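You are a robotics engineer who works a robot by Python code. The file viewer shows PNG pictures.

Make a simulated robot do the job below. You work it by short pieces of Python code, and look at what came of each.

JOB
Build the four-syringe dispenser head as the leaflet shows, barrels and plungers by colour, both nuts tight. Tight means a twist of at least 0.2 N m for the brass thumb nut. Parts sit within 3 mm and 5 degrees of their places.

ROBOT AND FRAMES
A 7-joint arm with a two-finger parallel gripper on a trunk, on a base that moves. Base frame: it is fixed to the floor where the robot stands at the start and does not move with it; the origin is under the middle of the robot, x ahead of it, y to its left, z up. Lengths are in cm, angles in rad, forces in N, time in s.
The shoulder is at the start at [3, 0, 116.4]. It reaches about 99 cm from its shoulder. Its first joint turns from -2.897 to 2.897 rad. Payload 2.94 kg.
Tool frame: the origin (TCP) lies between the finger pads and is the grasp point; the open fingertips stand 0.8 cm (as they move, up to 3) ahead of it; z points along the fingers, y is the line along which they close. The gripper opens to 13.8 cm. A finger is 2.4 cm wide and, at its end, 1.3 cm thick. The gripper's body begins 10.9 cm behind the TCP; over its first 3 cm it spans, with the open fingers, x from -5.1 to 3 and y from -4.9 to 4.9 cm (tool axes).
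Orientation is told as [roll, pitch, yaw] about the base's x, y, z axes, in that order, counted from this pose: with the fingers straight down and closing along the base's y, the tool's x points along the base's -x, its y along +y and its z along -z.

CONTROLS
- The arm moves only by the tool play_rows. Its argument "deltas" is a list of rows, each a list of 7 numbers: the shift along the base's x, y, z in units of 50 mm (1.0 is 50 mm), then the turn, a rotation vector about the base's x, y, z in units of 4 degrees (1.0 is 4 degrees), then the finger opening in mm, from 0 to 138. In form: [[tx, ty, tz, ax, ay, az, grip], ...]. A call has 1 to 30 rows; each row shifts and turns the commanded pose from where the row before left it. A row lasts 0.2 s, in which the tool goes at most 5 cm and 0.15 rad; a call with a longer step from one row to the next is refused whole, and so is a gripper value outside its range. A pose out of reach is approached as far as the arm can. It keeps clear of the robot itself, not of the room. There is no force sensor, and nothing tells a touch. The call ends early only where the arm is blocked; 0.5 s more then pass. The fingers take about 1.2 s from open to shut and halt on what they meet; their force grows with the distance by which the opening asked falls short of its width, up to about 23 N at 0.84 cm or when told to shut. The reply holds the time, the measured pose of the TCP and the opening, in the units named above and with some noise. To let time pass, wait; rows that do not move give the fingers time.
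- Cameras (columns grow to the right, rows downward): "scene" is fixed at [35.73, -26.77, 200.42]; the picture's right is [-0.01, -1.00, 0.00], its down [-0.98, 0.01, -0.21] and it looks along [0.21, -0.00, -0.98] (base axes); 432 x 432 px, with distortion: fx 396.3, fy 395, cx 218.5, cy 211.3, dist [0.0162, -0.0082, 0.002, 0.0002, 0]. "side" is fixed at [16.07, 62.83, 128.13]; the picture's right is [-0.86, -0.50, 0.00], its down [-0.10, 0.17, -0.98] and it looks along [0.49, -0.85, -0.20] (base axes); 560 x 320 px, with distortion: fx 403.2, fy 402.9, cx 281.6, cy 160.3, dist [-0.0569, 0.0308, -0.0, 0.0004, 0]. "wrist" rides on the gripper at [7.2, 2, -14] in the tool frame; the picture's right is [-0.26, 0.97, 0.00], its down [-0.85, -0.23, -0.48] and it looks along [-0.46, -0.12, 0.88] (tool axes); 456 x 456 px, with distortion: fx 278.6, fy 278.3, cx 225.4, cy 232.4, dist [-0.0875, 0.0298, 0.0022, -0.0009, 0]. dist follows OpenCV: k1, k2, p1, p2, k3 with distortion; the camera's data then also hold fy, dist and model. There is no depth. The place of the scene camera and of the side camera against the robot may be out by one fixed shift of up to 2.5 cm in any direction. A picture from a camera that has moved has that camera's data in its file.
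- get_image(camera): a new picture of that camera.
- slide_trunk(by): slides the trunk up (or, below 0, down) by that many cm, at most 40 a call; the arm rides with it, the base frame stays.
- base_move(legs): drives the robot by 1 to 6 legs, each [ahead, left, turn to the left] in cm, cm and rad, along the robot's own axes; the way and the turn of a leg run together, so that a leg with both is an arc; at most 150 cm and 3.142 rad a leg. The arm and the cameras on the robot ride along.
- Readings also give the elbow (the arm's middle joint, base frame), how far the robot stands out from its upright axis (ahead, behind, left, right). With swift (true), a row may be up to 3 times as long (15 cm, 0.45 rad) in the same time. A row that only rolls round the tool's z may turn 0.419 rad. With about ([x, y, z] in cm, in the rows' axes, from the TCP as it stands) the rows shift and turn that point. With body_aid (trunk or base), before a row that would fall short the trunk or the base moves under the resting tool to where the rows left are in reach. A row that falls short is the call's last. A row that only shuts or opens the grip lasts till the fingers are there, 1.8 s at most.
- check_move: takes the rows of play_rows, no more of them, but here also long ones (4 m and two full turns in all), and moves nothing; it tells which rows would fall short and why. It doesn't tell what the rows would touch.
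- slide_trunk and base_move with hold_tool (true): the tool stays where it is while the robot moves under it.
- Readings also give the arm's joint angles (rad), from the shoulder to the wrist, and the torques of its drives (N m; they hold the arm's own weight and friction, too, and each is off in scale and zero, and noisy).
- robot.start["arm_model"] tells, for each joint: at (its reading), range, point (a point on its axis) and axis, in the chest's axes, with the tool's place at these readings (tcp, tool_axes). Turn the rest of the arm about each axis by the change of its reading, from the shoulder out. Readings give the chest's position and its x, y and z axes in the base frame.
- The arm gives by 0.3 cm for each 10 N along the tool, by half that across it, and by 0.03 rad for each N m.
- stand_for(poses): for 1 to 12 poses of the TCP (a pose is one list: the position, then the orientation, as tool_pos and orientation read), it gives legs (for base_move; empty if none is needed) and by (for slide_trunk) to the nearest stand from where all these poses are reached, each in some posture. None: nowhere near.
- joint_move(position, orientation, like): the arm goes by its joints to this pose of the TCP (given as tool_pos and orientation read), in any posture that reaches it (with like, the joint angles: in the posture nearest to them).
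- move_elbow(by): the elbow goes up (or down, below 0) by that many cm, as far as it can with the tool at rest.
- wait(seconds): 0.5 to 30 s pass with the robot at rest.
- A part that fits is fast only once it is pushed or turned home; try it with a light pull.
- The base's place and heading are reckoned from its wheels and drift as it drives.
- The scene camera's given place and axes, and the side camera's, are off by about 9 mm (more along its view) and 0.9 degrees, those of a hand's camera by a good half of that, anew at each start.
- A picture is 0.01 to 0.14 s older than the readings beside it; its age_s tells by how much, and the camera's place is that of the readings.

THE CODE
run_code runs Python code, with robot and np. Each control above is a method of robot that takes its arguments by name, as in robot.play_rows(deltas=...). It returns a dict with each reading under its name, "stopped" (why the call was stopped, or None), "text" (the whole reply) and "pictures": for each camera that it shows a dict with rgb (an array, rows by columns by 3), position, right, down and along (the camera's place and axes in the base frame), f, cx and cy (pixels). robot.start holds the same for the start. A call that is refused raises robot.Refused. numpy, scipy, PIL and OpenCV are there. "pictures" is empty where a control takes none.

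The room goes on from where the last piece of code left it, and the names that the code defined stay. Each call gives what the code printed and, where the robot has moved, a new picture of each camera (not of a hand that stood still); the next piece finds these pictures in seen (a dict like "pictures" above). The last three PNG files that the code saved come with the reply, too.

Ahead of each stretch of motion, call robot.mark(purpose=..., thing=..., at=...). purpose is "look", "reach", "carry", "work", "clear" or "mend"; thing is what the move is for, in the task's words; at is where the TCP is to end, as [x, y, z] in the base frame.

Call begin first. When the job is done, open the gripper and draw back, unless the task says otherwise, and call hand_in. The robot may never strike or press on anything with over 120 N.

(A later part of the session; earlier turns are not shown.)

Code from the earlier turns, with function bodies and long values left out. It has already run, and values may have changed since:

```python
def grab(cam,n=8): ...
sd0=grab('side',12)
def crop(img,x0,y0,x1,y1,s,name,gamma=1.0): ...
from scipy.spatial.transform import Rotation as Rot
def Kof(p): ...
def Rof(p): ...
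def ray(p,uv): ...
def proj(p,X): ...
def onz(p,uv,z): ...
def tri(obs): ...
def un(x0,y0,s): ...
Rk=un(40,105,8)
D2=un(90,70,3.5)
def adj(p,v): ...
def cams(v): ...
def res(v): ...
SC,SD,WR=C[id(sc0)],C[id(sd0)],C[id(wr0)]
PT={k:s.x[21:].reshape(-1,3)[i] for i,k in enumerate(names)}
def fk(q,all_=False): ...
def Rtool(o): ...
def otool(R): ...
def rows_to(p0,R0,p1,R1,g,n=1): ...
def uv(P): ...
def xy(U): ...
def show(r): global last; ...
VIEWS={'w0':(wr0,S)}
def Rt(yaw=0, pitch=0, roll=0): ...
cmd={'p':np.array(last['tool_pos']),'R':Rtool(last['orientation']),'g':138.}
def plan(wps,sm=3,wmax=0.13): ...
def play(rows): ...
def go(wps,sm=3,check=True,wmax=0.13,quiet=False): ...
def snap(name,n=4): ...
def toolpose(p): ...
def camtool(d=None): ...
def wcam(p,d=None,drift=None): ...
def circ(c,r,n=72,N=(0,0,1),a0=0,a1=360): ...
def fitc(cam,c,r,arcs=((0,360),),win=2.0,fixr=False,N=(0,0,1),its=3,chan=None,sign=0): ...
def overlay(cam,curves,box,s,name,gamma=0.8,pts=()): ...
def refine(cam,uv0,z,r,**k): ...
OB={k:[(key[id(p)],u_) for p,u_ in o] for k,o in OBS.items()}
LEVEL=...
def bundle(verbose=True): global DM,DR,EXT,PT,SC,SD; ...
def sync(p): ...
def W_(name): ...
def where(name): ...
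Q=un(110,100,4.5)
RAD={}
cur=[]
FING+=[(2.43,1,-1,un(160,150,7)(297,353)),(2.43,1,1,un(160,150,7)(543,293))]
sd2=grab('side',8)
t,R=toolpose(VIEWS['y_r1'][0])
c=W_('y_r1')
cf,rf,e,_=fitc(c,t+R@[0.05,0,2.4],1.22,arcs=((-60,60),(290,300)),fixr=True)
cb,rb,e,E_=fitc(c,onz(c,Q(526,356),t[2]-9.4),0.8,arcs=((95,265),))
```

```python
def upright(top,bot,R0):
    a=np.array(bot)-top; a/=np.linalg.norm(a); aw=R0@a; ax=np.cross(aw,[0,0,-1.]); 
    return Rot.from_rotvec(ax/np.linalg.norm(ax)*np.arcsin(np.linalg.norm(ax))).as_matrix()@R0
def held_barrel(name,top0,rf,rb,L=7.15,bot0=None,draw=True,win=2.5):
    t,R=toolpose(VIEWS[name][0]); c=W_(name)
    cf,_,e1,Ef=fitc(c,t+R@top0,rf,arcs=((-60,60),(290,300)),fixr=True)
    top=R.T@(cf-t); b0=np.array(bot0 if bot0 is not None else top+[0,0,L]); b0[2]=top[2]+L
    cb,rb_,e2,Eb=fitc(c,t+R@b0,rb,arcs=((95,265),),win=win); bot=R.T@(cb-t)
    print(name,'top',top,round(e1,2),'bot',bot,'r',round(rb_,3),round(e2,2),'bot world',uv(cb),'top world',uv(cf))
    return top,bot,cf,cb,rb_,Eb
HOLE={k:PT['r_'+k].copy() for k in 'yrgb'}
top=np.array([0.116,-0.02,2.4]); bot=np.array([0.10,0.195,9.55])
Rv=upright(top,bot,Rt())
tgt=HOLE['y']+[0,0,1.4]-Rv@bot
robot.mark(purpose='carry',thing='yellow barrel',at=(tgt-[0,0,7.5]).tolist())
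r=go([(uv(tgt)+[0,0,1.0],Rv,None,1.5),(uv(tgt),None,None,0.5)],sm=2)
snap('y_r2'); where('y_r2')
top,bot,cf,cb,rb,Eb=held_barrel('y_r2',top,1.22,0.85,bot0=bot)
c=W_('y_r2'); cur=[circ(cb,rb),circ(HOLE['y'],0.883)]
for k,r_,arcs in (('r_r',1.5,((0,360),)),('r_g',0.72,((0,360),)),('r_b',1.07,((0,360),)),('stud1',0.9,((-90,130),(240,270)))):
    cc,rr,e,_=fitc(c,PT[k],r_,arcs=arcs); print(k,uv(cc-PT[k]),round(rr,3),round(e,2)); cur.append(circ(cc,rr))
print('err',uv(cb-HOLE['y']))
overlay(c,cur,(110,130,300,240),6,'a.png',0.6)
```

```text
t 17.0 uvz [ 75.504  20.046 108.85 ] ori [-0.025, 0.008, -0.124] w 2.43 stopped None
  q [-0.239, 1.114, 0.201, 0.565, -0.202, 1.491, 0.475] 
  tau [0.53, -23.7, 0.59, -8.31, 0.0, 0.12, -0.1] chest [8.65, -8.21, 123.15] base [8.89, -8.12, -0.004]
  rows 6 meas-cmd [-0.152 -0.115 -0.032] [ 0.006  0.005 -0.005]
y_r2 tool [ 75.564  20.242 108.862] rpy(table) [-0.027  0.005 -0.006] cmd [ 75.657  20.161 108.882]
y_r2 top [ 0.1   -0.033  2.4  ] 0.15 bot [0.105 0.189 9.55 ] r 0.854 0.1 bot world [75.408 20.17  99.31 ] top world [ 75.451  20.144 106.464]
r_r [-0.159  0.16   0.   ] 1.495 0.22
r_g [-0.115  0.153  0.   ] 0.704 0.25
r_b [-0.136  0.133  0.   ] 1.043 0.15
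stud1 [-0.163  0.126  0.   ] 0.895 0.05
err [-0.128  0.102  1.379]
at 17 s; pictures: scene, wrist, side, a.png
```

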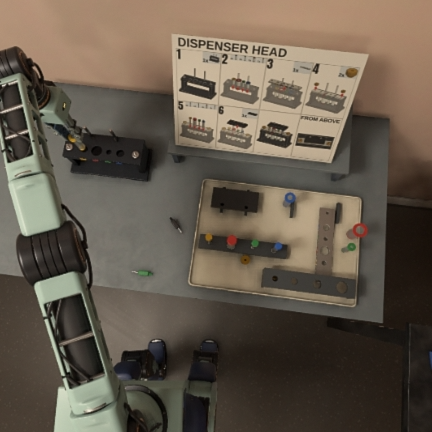

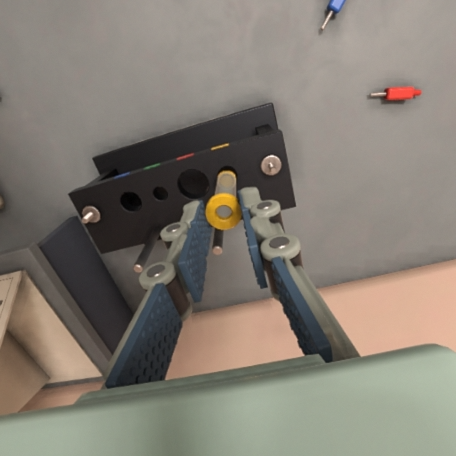

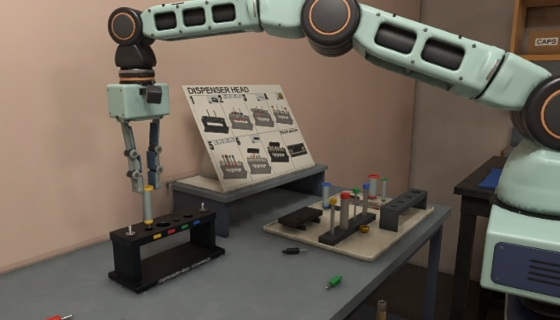

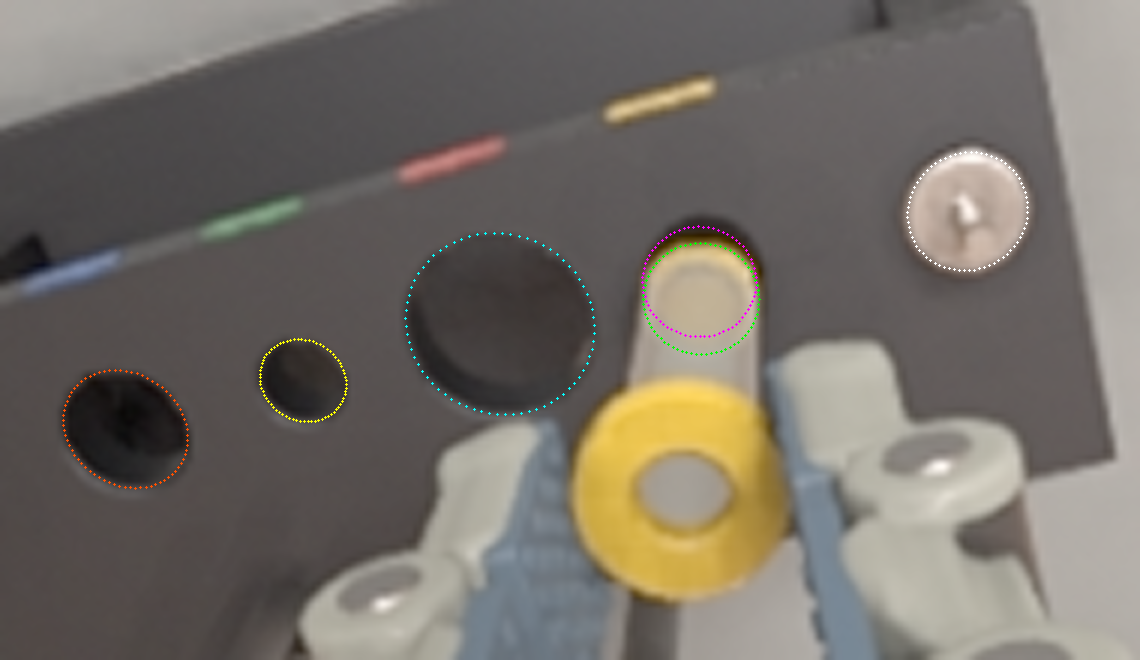

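```python
U=uv(cmd['p'])+[-0.02,0.04,0]
r=go([(U+[0,0,-1.0],None,None,0.5),(U+[0,0,-2.3],None,None,0.33)],sm=2)
snap('y_r3'); where('y_r3')
t,R=toolpose(VIEWS['y_r3'][0]); c=W_('y_r3')
cf,_,e1,Ef=fitc(c,t+R@top,1.22,arcs=((-60,60),(290,300)),fixr=True); print(R.T@(cf-t),e1)
for k,r_,arcs in (('r_r',1.5,((60,300),)),('r_g',0.72,((0,360),)),('r_b',1.07,((0,360),)),('stud1',0.9,((-90,130),(240,270)))):
    cc,rr,e,_=fitc(c,PT[k],r_,arcs=arcs); print(k,uv(cc-PT[k]),round(rr,3),round(e,2))
crop(c,110,130,300,240,6,'a.png',0.6)
sd2=grab('side',4); crop(sd2,115,165,195,265,9,'b.png',0.7)
```

```text
t 18.9 uvz [ 75.599  20.178 106.41 ] ori [-0.029, 0.005, -0.125] w 2.43 stopped None
  q [-0.237, 1.122, 0.197, 0.613, -0.202, 1.433, 0.48] 
  tau [0.46, -23.27, 0.89, -7.98, 0.13, 0.03, -0.01] chest [8.65, -8.22, 123.15] base [8.89, -8.12, -0.004]
  rows 8 meas-cmd [-0.038 -0.023 -0.172] [ 0.001  0.003 -0.006]
y_r3 tool [ 75.733  20.169 106.594] rpy(table) [-0.026  0.003 -0.006] cmd [ 75.637  20.201 106.582]
[ 0.084 -0.027  2.4  ] 0.0936709244219672
r_r [-0.015  0.076  0.   ] 1.485 0.18
r_g [0.024 0.09  0.   ] 0.706 0.18
r_b [0.005 0.071 0.   ] 1.05 0.19
stud1 [0.    0.038 0.   ] 0.899 0.1
at 19 s; pictures: scene, wrist, side, a.png, b.png
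```

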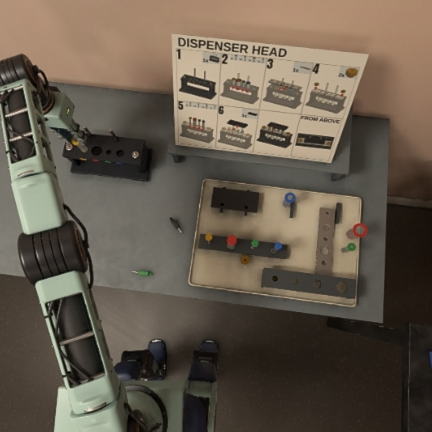

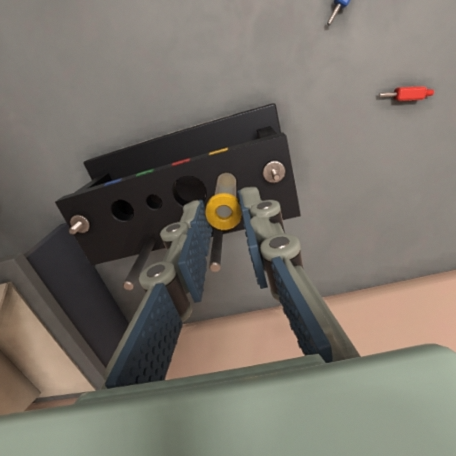

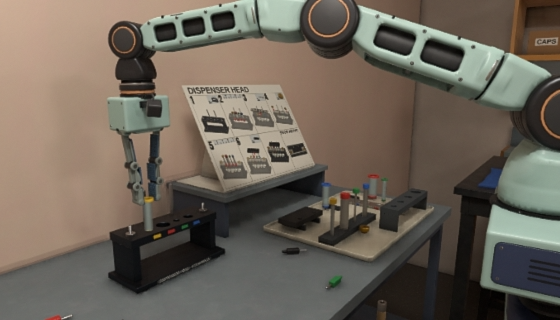

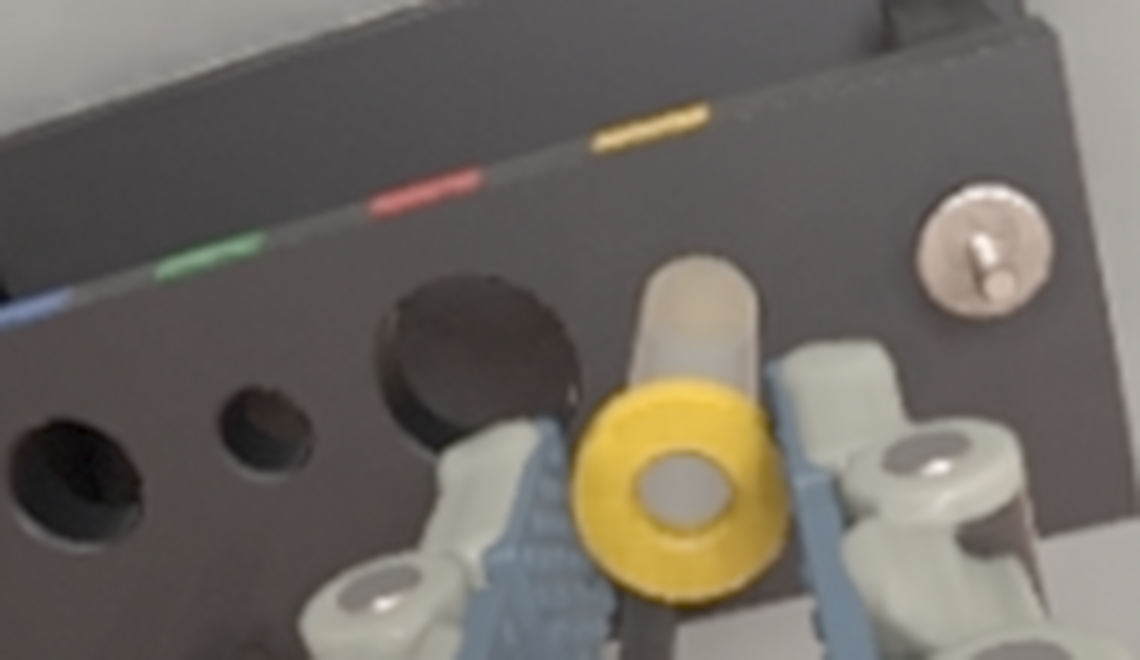

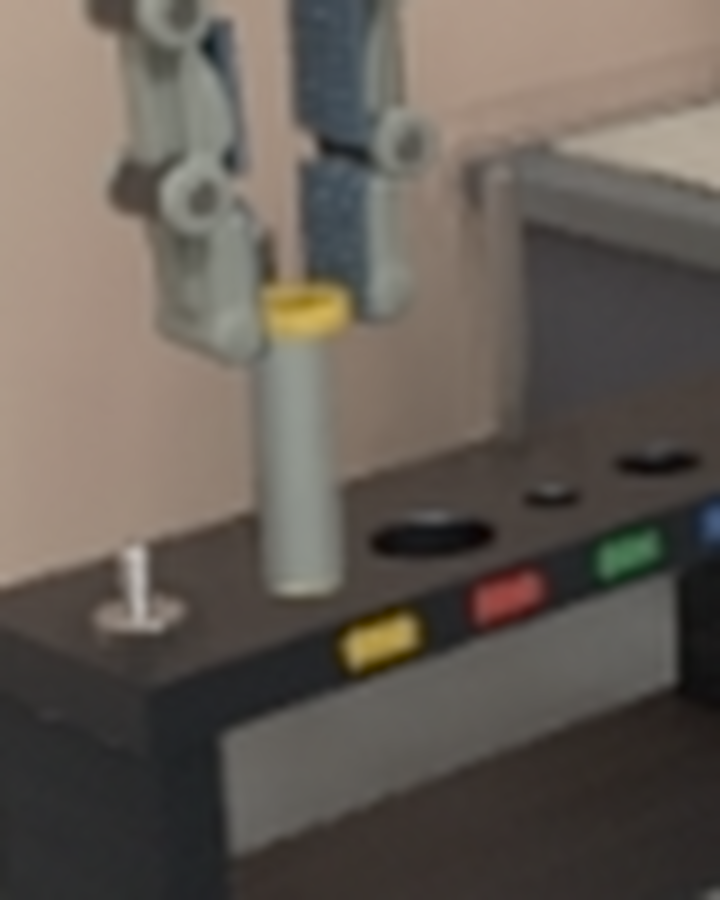

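```python
U=uv(cmd['p'])
robot.mark(purpose='carry',thing='yellow barrel',at=xy([U[0],U[1],101.1]).tolist())
r=go([([U[0],U[1],102.2],None,None,1.2),([U[0],U[1],101.1],None,None,0.5)],sm=2)
snap('y_r4',3); where('y_r4')
robot.mark(purpose='clear',thing='yellow barrel',at=xy([U[0],U[1],105]).tolist())
r=go([(None,None,31,1),(None,None,31,1)],sm=1)
snap('y_r5',3)
crop(VIEWS['y_r4'][0],140,150,330,270,5,'a.png',0.6)
crop(VIEWS['y_r5'][0],140,150,330,270,5,'b.png',0.6)
sd2=grab('side',4); crop(sd2,105,185,225,295,8,'c.png',0.7)
```

```text
t 20.8 uvz [ 75.571  20.074 101.04 ] ori [-0.027, 0.006, -0.126] w 2.43 stopped None
  q [-0.232, 1.161, 0.188, 0.696, -0.202, 1.312, 0.489] 
  tau [0.01, -23.56, 0.66, -7.59, -0.03, -0.04, -0.01] chest [8.65, -8.22, 123.15] base [8.89, -8.12, -0.004]
  rows 8 meas-cmd [-0.065 -0.127 -0.06 ] [ 0.003  0.003 -0.007]
y_r4 tool [ 75.61   20.217 101.115] rpy(table) [-0.028  0.004 -0.006] cmd [ 75.637  20.201 101.1  ]
t 21.5 uvz [ 75.574  20.054 101.09 ] ori [-0.027, 0.004, -0.126] w 3.05 stopped None
  q [-0.232, 1.159, 0.188, 0.698, -0.202, 1.311, 0.489] 
  tau [-0.18, -22.72, 0.91, -7.64, 0.12, 0.06, -0.01] chest [8.63, -8.23, 123.15] base [8.89, -8.12, -0.004]
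  rows 2 meas-cmd [-0.063 -0.147 -0.01 ] [ 0.003  0.001 -0.007]
at 22 s; pictures: scene, wrist, side, a.png, b.png, c.png
```

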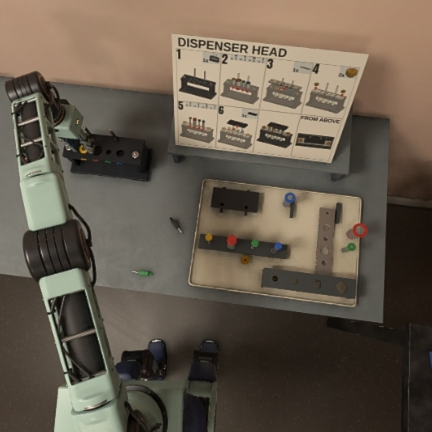

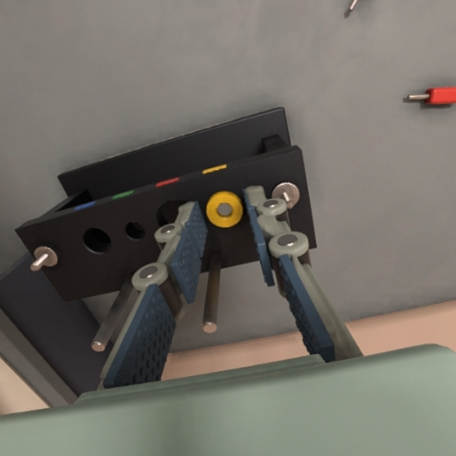

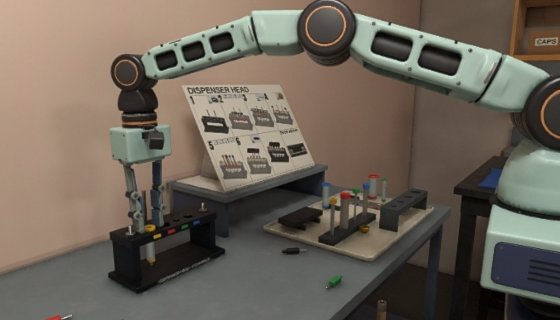

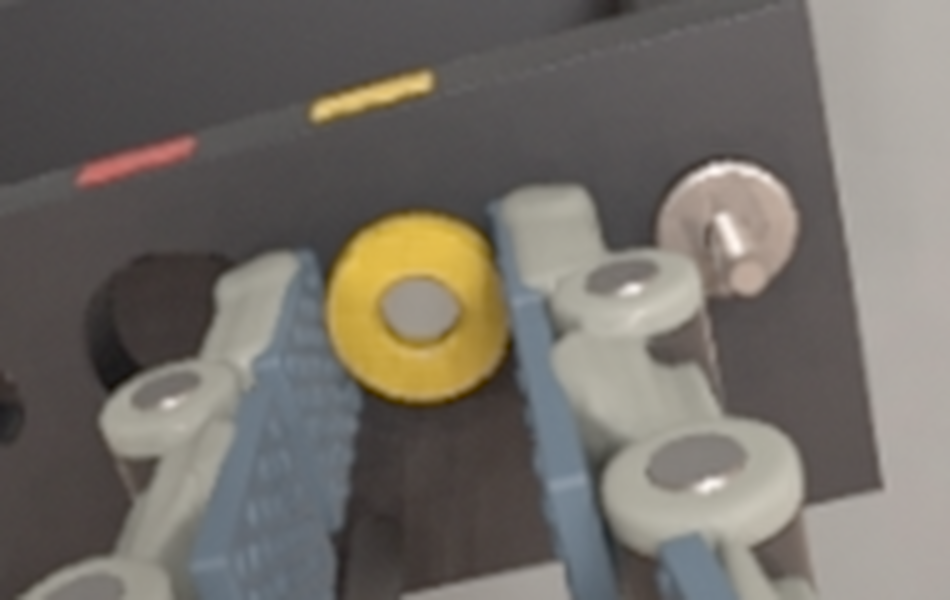

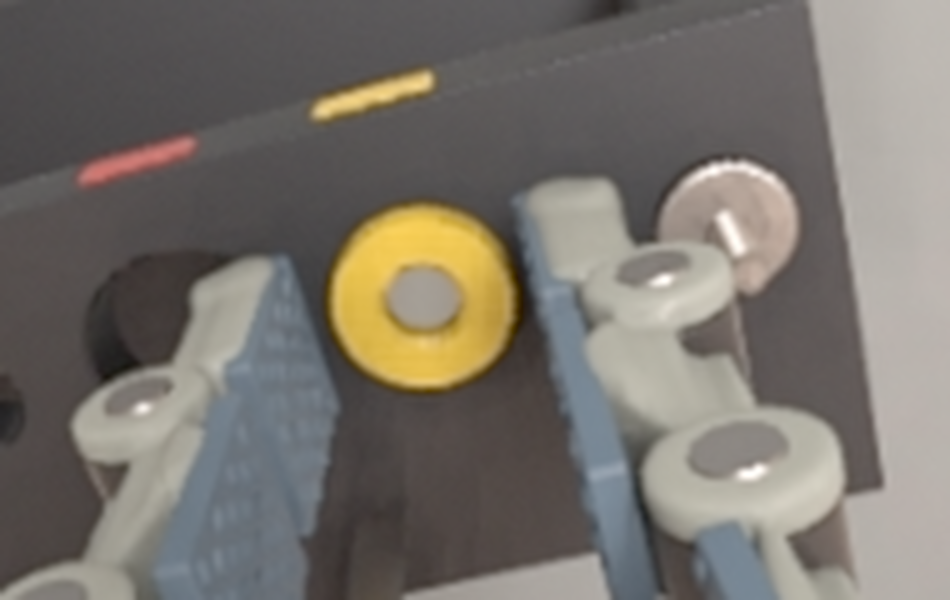

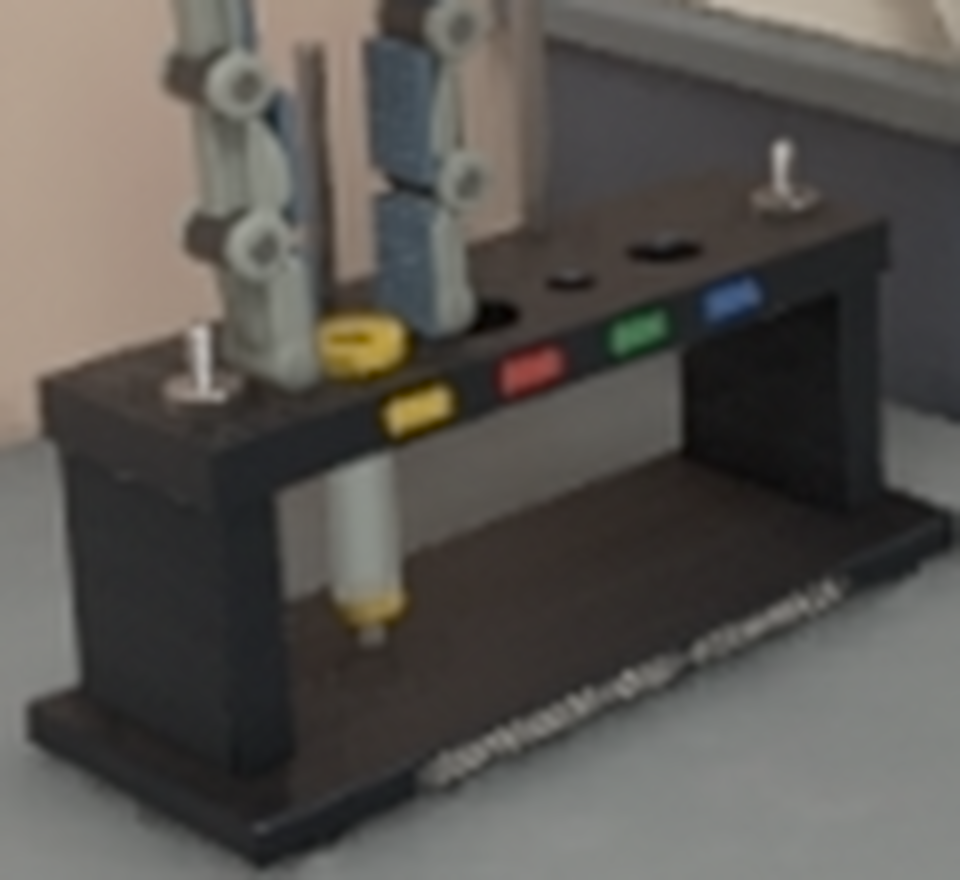

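```python
CMDS={}
def snap(name,n=4):
    VIEWS[name]=(grab('wrist',n),last); CMDS[name]=(cmd['p'].copy(),cmd['R'].copy()); return VIEWS[name][0]
U=uv(cmd['p']); G=uv(PT['bar_green'])
robot.mark(purpose='reach',thing='green barrel',at=xy([G[0],G[1],102]).tolist())
r=go([(U+[0,0,3],None,31,1.5),([74,17,107.5],Rt(),34,3.0),([59,-49,107],None,36,4.3),([G[0],G[1],104.5],None,36,2.5),([G[0],G[1],101.5],None,36,1.5)])
snap('g_pre'); t,R=where('g_pre'); c=W_('g_pre')
cc,rr,e,E_=fitc(c,PT['bar_green'],1.0,arcs=((-80,60),(280,300)),win=3); print(uv(cc),rr,e,'in tool',R.T@(cc-t))
overlay(c,[circ(cc,rr)],(150,130,330,310),6,'a.png')
```

```text
t 27.3 uvz [ 57.927 -54.055 101.48 ] ori [0.0, 0.005, -0.122] w 3.57 stopped None
  q [0.988, 1.009, 0.138, 0.981, -0.131, 1.164, -0.74] 
  tau [0.1, -21.7, 0.51, -7.72, -0.02, 0.05, -0.02] chest [8.64, -8.22, 123.15] base [8.89, -8.12, -0.004]
  rows 27 meas-cmd [-0.045  0.215 -0.02 ] [ 0.001  0.005 -0.003]
g_pre tool [ 57.933 -54.161 101.444] rpy(table) [ 0.003  0.006 -0.005] cmd [ 57.972 -54.27  101.5  ]
[ 57.98  -54.272  96.348] 1.077649158938925 0.07838915329864604 in tool [-0.076 -0.124  5.096]
at 27 s; pictures: scene, wrist, side, a.png
```

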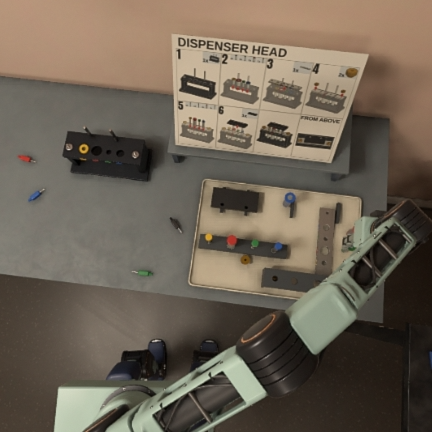

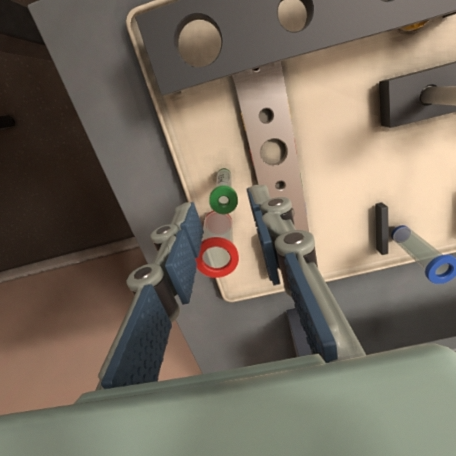

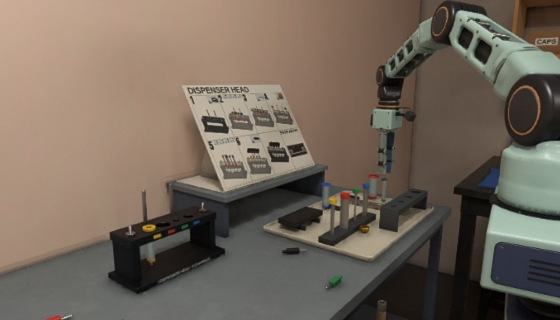

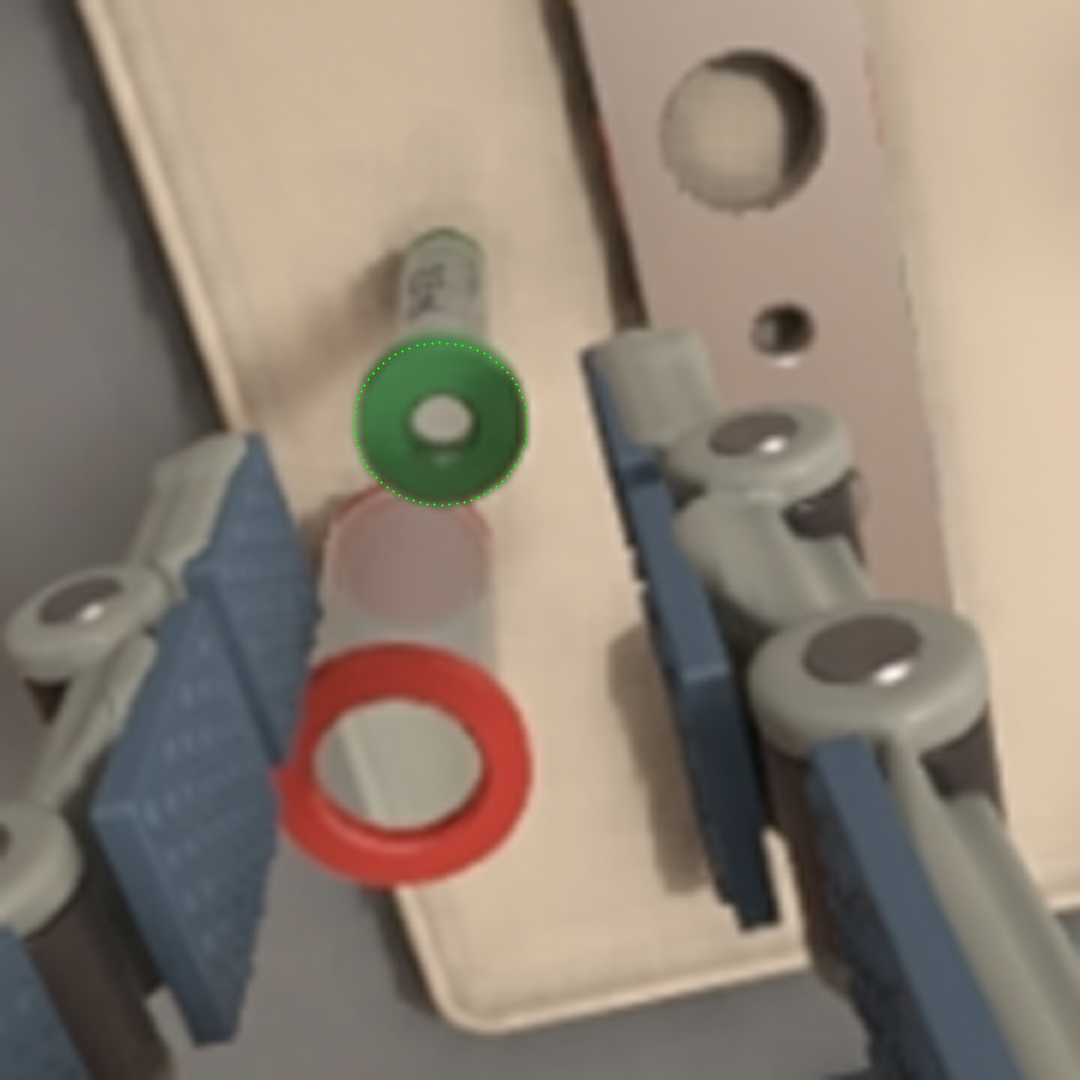

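```python
U=uv(cmd['p'])
robot.mark(purpose='reach',thing='green barrel',at=xy([G[0],G[1],98.72]).tolist())
r=go([([U[0]+0.04,U[1]-0.07,98.72],None,30,1.0)],sm=2)
snap('g_at'); t,R=where('g_at'); c=W_('g_at')
cc,rr,e,E_=fitc(c,PT['bar_green'],1.08,arcs=((-80,60),(280,300)),win=2); print(uv(cc),rr,e,'in tool',R.T@(cc-t))
overlay(c,[circ(cc,rr)],(160,150,300,290),7,'a.png')
crop(VIEWS['g_pre'][0],376,0,456,60,12,'b.png',0.6)
```

```text
t 28.6 uvz [ 57.896 -54.381  98.54 ] ori [0.0, 0.005, -0.122] w 2.95 stopped None
  q [0.988, 1.051, 0.133, 0.984, -0.133, 1.117, -0.74] 
  tau [0.08, -22.46, 0.69, -7.28, 0.04, 0.01, 0.03] chest [8.65, -8.22, 123.15] base [8.89, -8.12, -0.004]
  rows 4 meas-cmd [-0.117 -0.041 -0.18 ] [ 0.001  0.005 -0.003]
g_at tool [ 57.906 -54.214  98.579] rpy(table) [ 0.001  0.004 -0.002] cmd [ 58.012 -54.34   98.72 ]
[ 57.976 -54.155  96.348] 1.065657616811392 0.07375695059742116 in tool [-0.079  0.056  2.231]
at 29 s; pictures: scene, wrist, side, a.png, b.png
```

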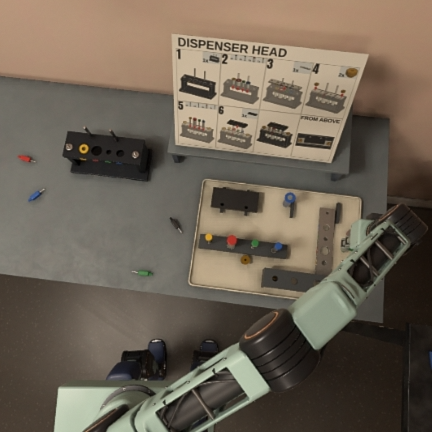

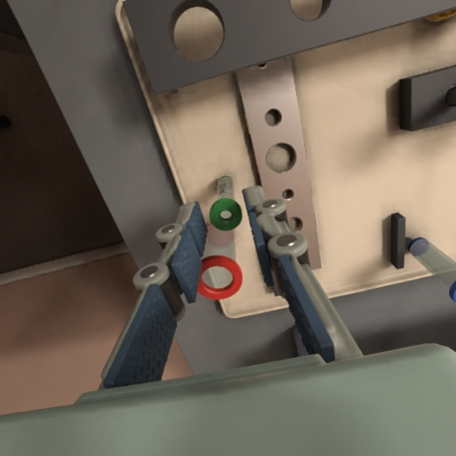

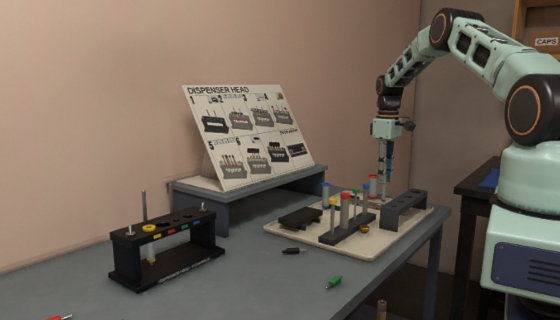

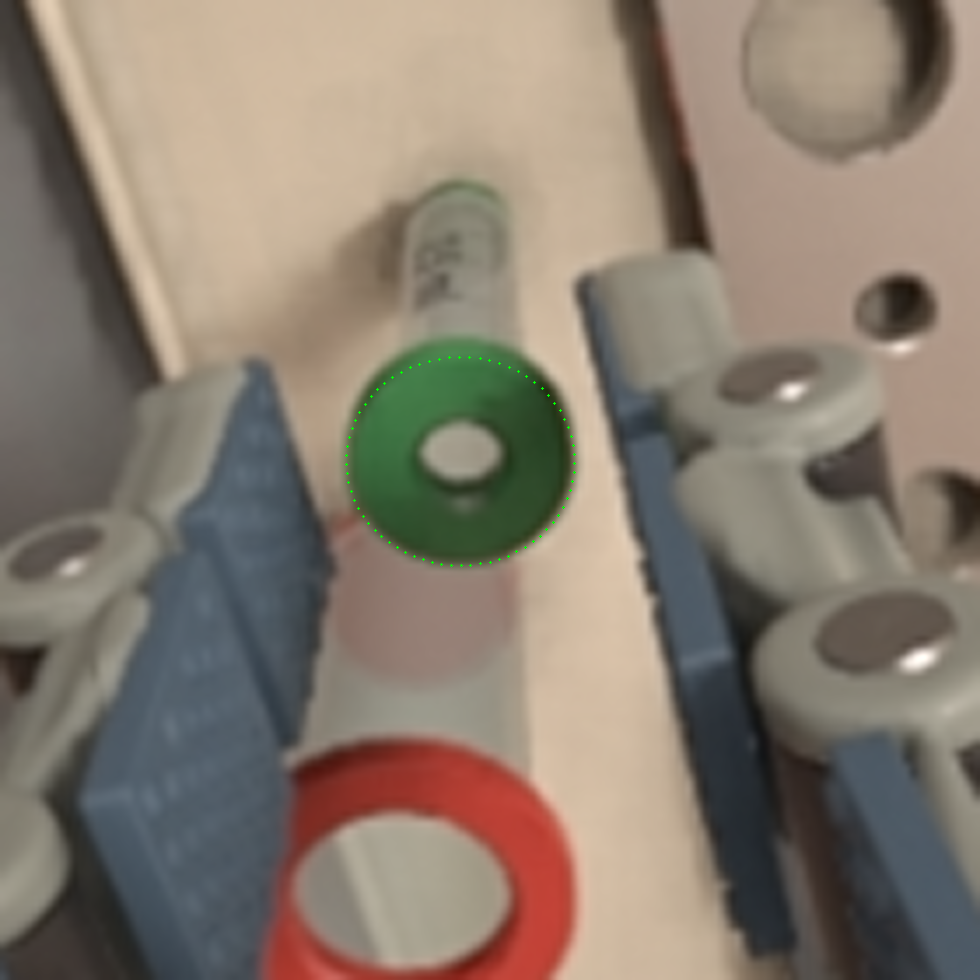

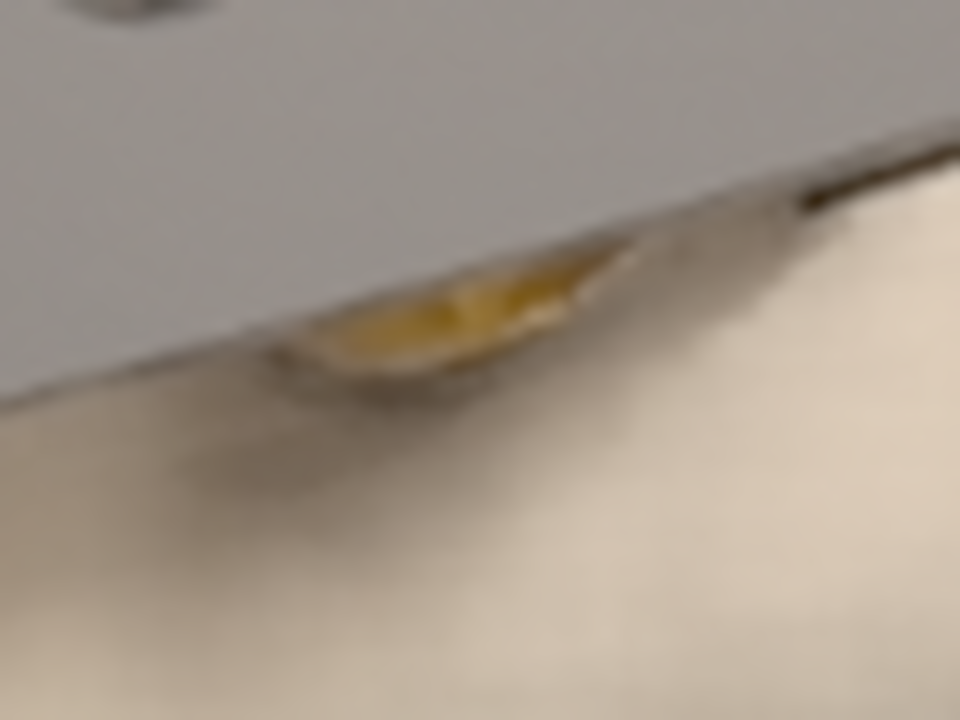

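```python
U=uv(cmd['p'])
r=go([(U+[0,0.03,0],None,24,1),(None,None,21,1),(None,None,15,1),(None,None,15,1)],sm=1,quiet=True); print(r['gripper_width'])
if 1.8<r['gripper_width']<2.35:
    H=uv(HOLE['g'])
    robot.mark(purpose='carry',thing='green barrel',at=xy([H[0],H[1],101.1]).tolist())
    r=go([(U+[0,0,2],None,None,1.2),(U+[0,0.2,9],None,None,2.5),([59,-48,112],None,None,3.5),([74,7,112],Rt(),None,4.0),([H[0],H[1],110.3],None,None,2.2)])
    snap('g_r1'); where('g_r1')
    top,bot,cf,cb,rb,Eb=held_barrel('g_r1',np.array([-0.06,0,2.28]),1.07,0.68,win=3.5)
    c=W_('g_r1'); cur=[circ(cb,rb),circ(cf,1.07),circ(HOLE['g'],0.71)]
    for k,r_,arcs in (('r_r',1.5,((0,360),)),('r_b',1.05,((0,360),)),('stud1',0.9,((-90,130),(240,270))),('stud2',0.9,((20,280),))):
        cc,rr,e,_=fitc(c,PT[k],r_,arcs=arcs); print(k,uv(cc-PT[k]),round(rr,3),round(e,2)); cur.append(circ(cc,rr))
    overlay(c,cur,(150,130,350,240),6,'a.png',0.6)
```

```text
2.08
t 36.3 uvz [ 75.429  13.43  110.23 ] ori [0.004, 0.001, -0.124] w 2.08 stopped None
  q [-0.087, 0.948, 0.248, 0.852, -0.201, 1.36, 0.401] 
  tau [0.59, -21.75, 1.39, -8.3, 0.15, 0.16, -0.03] chest [8.64, -8.22, 123.17] base [8.89, -8.12, -0.004]
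  rows 29 meas-cmd [-0.108  0.126 -0.07 ] [ 0.004  0.001 -0.005]
g_r1 tool [ 75.39   13.442 110.41 ] rpy(table) [ 0.008  0.001 -0.004] cmd [ 75.537  13.304 110.3  ]
g_r1 top [-0.076 -0.067  2.279] 0.09 bot [-0.096 -0.086  9.429] r 0.665 0.08 bot world [ 75.479  13.429 100.98 ] top world [ 75.464  13.392 108.13 ]
r_r [-0.067  0.121  0.   ] 1.514 0.19
r_b [-0.066  0.082  0.   ] 1.072 0.11
stud1 [-0.058  0.135  0.   ] 0.904 0.1
stud2 [-0.045  0.077  0.   ] 0.911 0.1
at 36 s; pictures: scene, wrist, side, a.png
```

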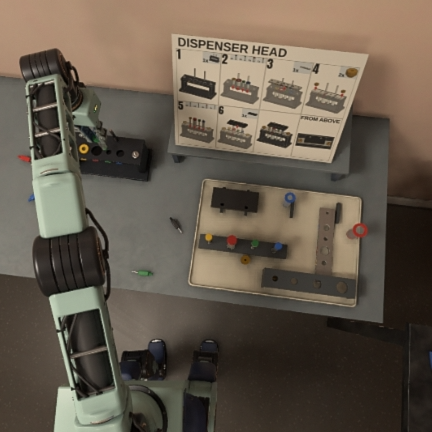

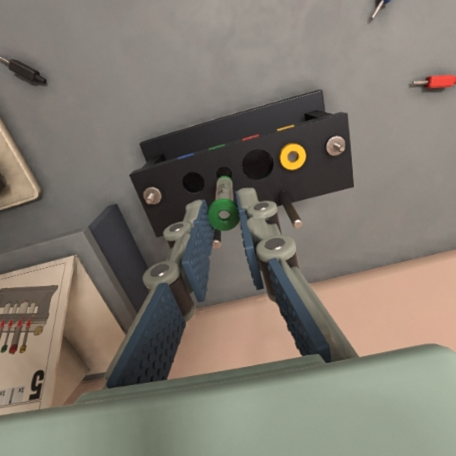

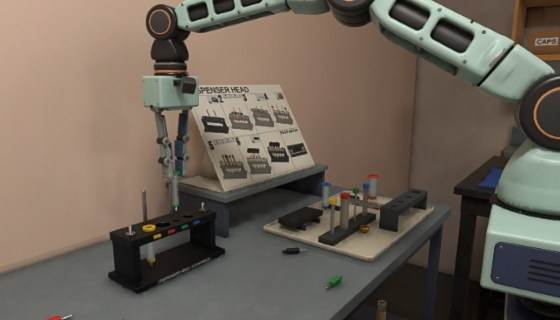

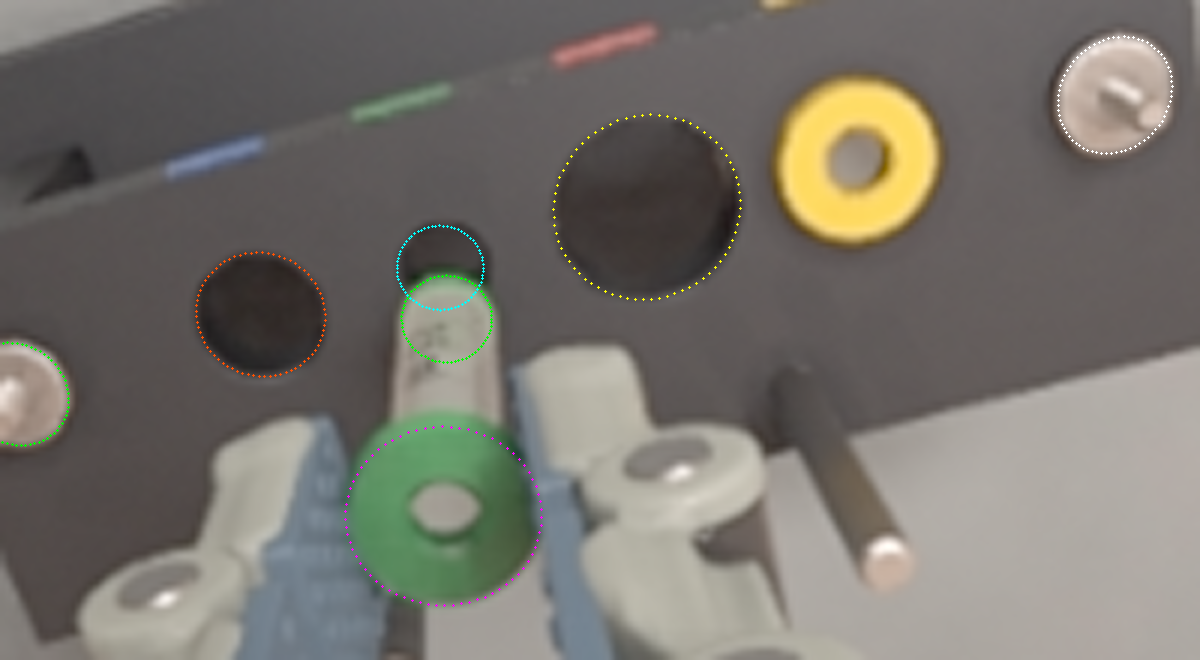

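```python
c=W_('g_r1'); t,R=toolpose(VIEWS['g_r1'][0])
cb2,rb2,e,E_=fitc(c,cb,0.68,arcs=((120,240),),chan=(0,1,0),sign=-1,fixr=True); print(R.T@(cb2-t),e)
overlay(c,[circ(cb,rb),circ(cb2,0.68)],(205,160,245,205),22,'a.png',0.6,pts=Eb)
col=c['f32'][170:183,223:226].mean(1); print(col.round())
sd2=grab('side',8)
overlay(dict(SD,f32=sd2['f32']),[circ(cb,0.68,24),circ(cf,1.07,24),circ(HOLE['g']+xy([-0.066,0.1,0]),0.71,24)],(150,160,205,230),14,'b.png',0.7)
```

```text
[-0.109 -0.077  9.429] 0.09885261614829224
[[ 26.  23.  22.]
 [ 27.  23.  23.]
 [ 28.  24.  24.]
 [ 27.  25.  23.]
 [ 18.  24.  16.]
 [ 28.  49.  28.]
 [ 71. 105.  70.]
 [ 99. 131.  94.]
 [125. 141. 113.]
 [126. 128. 109.]
 [125. 122. 106.]
 [125. 123. 106.]
 [125. 124. 105.]]
at 36 s; pictures: a.png, b.png
```

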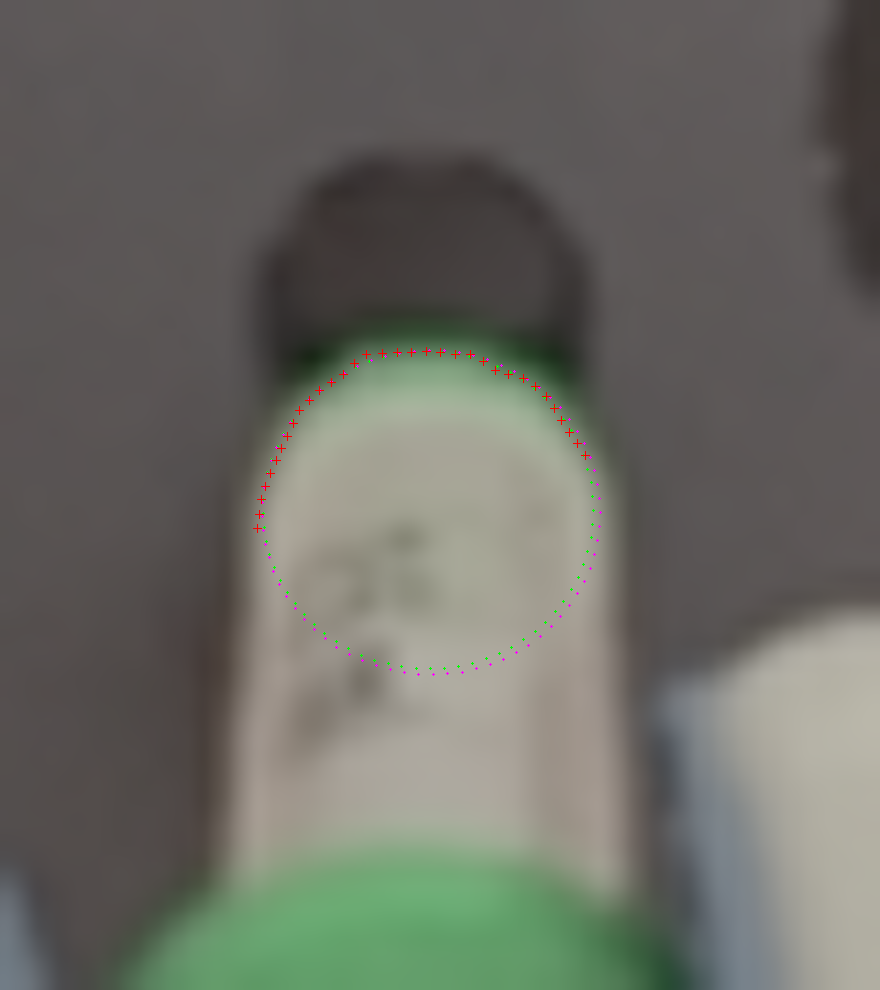

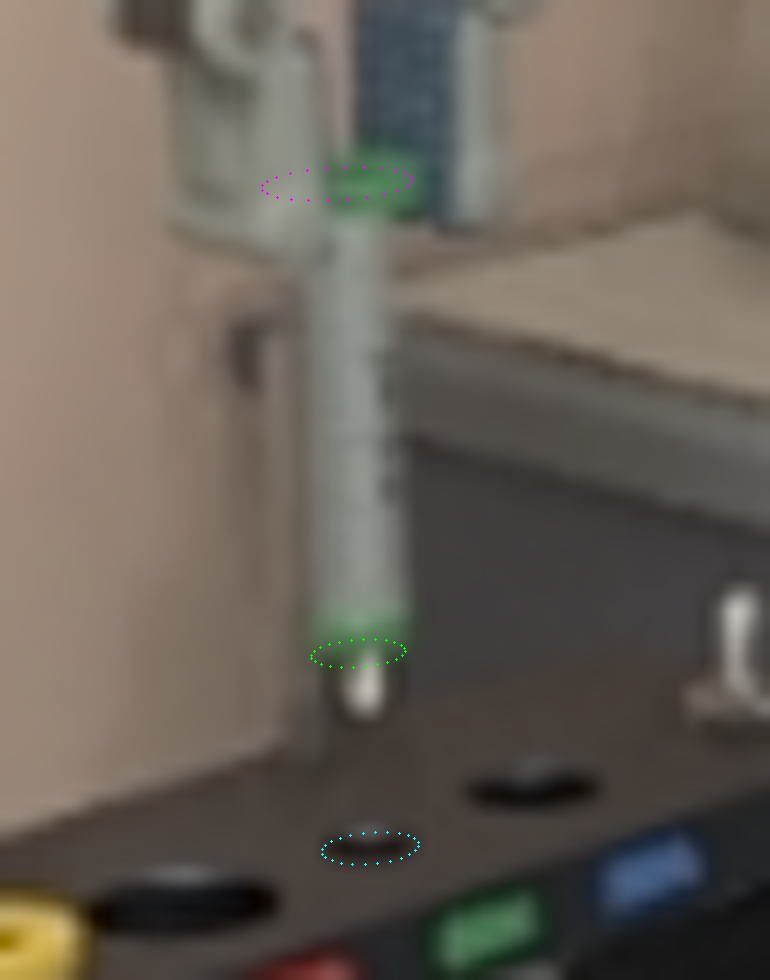

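```python
RF={'r_y':(0.883,((0,360),)),'r_r':(1.5,((0,360),)),'r_g':(0.71,((0,360),)),'r_b':(1.06,((0,360),)),'stud1':(0.9,((-90,130),(240,270))),'stud2':(0.9,((20,280),))}
def rackoff(name,keys,arcs={}):
    c=W_(name); out={}; cur=[]
    for k in keys:
        cc,rr,e,_=fitc(c,PT[k],RF[k][0],arcs=arcs.get(k,RF[k][1]),win=2.5); out[k]=cc-PT[k]; print('  ',k,uv(cc-PT[k]),round(rr,3),round(e,2)); cur.append(circ(cc,rr))
    return out,cur
U=uv(cmd['p'])
r=go([(U+[0.02,-0.02,-2.0],None,None,0.7)],sm=2)
snap('g_r2'); where('g_r2')
top,bot,cf,cb,rb,Eb=held_barrel('g_r2',np.array([-0.04,-0.06,2.22]),1.07,0.67,bot0=bot)
o,cur=rackoff('g_r2',['r_r','r_b','stud1','stud2']); off=(o['r_r']+o['r_b'])/2
print('err',uv(cb-HOLE['g']-off))
overlay(W_('g_r2'),[circ(cb,rb),circ(HOLE['g']+off,0.71)]+cur,(170,140,290,220),9,'a.png',0.6)
```

```text
t 37.5 uvz [ 75.615  13.472 108.25 ] ori [0.004, -0.001, -0.124] w 2.08 stopped None
  q [-0.086, 0.963, 0.244, 0.881, -0.201, 1.314, 0.403] 
  tau [-0.12, -22.42, 1.43, -7.75, 0.05, 0.04, 0.02] chest [8.63, -8.22, 123.17] base [8.89, -8.12, -0.004]
  rows 4 meas-cmd [ 0.059  0.188 -0.05 ] [ 0.004 -0.001 -0.005]
g_r2 tool [ 75.5    13.399 108.293] rpy(table) [ 0.007  0.    -0.005] cmd [ 75.557  13.284 108.3  ]
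g_r2 top [-0.046 -0.059  2.22 ] 0.11 bot [-0.127 -0.078  9.37 ] r 0.681 0.18 bot world [75.623 13.39  98.923] top world [ 75.545  13.356 106.073]
   r_r [-0.109  0.092  0.   ] 1.506 0.2
   r_b [-0.093  0.093  0.   ] 1.069 0.23
   stud1 [-0.082  0.073  0.   ] 0.897 0.1
   stud2 [-0.076  0.099  0.   ] 0.913 0.09
err [ 0.187 -0.007  0.992]
at 38 s; pictures: scene, wrist, side, a.png
```

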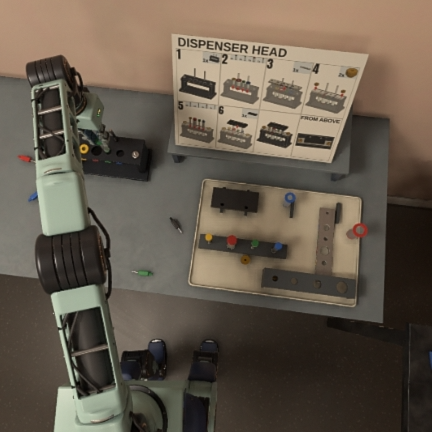

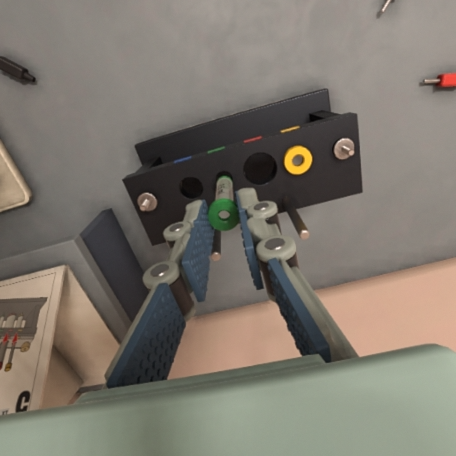

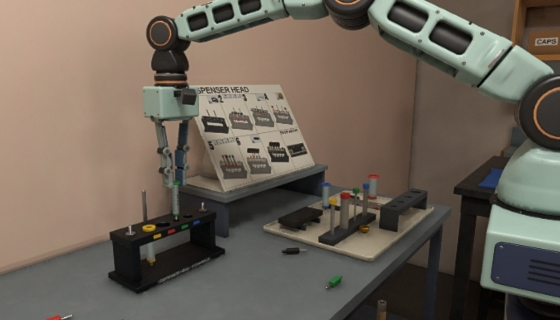

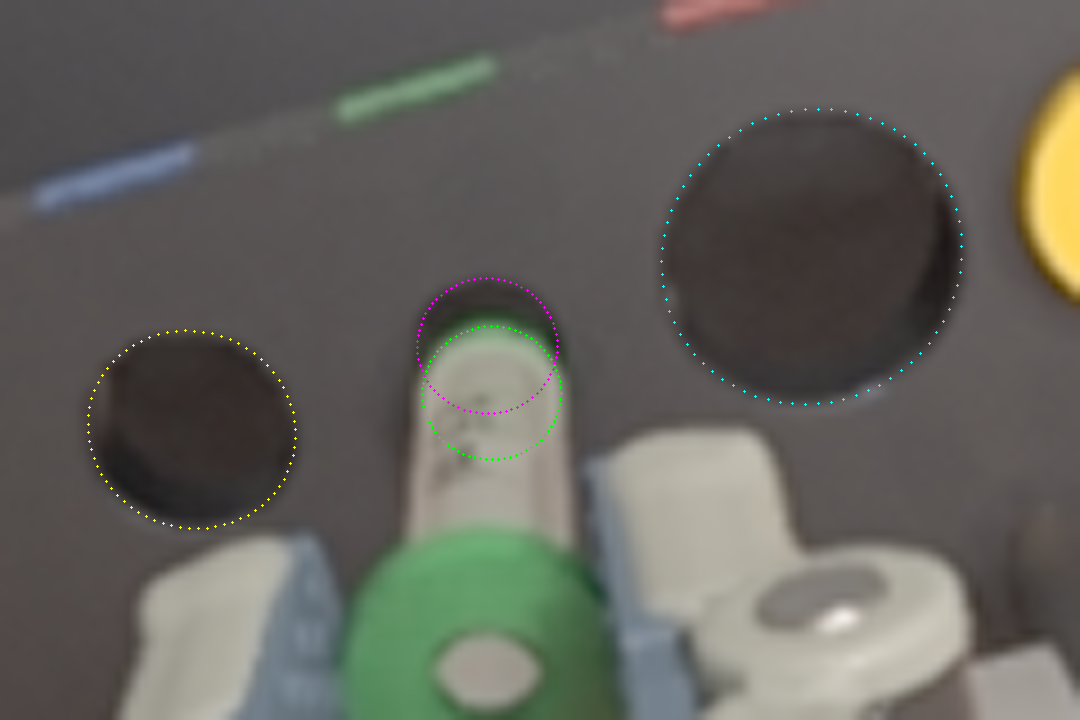

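```python
BOT=np.array([-0.078,-0.08,9.37])
U=uv(cmd['p'])
r=go([(U+[-0.13,0,-0.7],None,None,0.4)],sm=2)
snap('g_r3'); t,R=where('g_r3')
top,bot,cf,cb,rb,Eb=held_barrel('g_r3',np.array([-0.04,-0.06,2.22]),1.07,0.67,bot0=BOT)
o,cur=rackoff('g_r3',['r_r','r_b','stud1','stud2']); off=(o['r_r']+o['r_b'])/2
print('err',uv(cb-HOLE['g']-off),'model',uv(t+R@BOT-HOLE['g']-off))
overlay(W_('g_r3'),[circ(t+R@BOT,0.67),circ(HOLE['g']+off,0.71)]+cur,(190,155,260,205),14,'a.png',0.6)
```

```text
t 38.5 uvz [ 75.447  13.452 107.58 ] ori [0.004, 0.001, -0.124] w 2.08 stopped None
  q [-0.086, 0.963, 0.244, 0.902, -0.201, 1.295, 0.405] 
  tau [-0.08, -22.67, 1.3, -7.86, 0.06, 0.01, 0.05] chest [8.65, -8.22, 123.17] base [8.89, -8.12, -0.004]
  rows 3 meas-cmd [ 0.02   0.168 -0.02 ] [ 0.004  0.001 -0.005]
g_r3 tool [ 75.298  13.491 107.463] rpy(table) [ 0.007  0.002 -0.003] cmd [ 75.427  13.284 107.6  ]
g_r3 top [-0.164  0.028  2.22 ] 0.27 bot [-0.158 -0.086  9.37 ] r 0.689 0.11 bot world [75.438 13.468 98.092] top world [ 75.458  13.533 105.242]
   r_r [-0.192  0.184  0.   ] 1.498 0.19
   r_b [-0.19   0.205  0.   ] 1.067 0.16
   stud1 [-0.19   0.129  0.   ] 0.895 0.1
   stud2 [-0.158  0.239  0.   ] 0.909 0.1
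err [ 0.092 -0.031  0.161] model [ 0.013 -0.025  0.161]
at 39 s; pictures: scene, wrist, side, a.png
```

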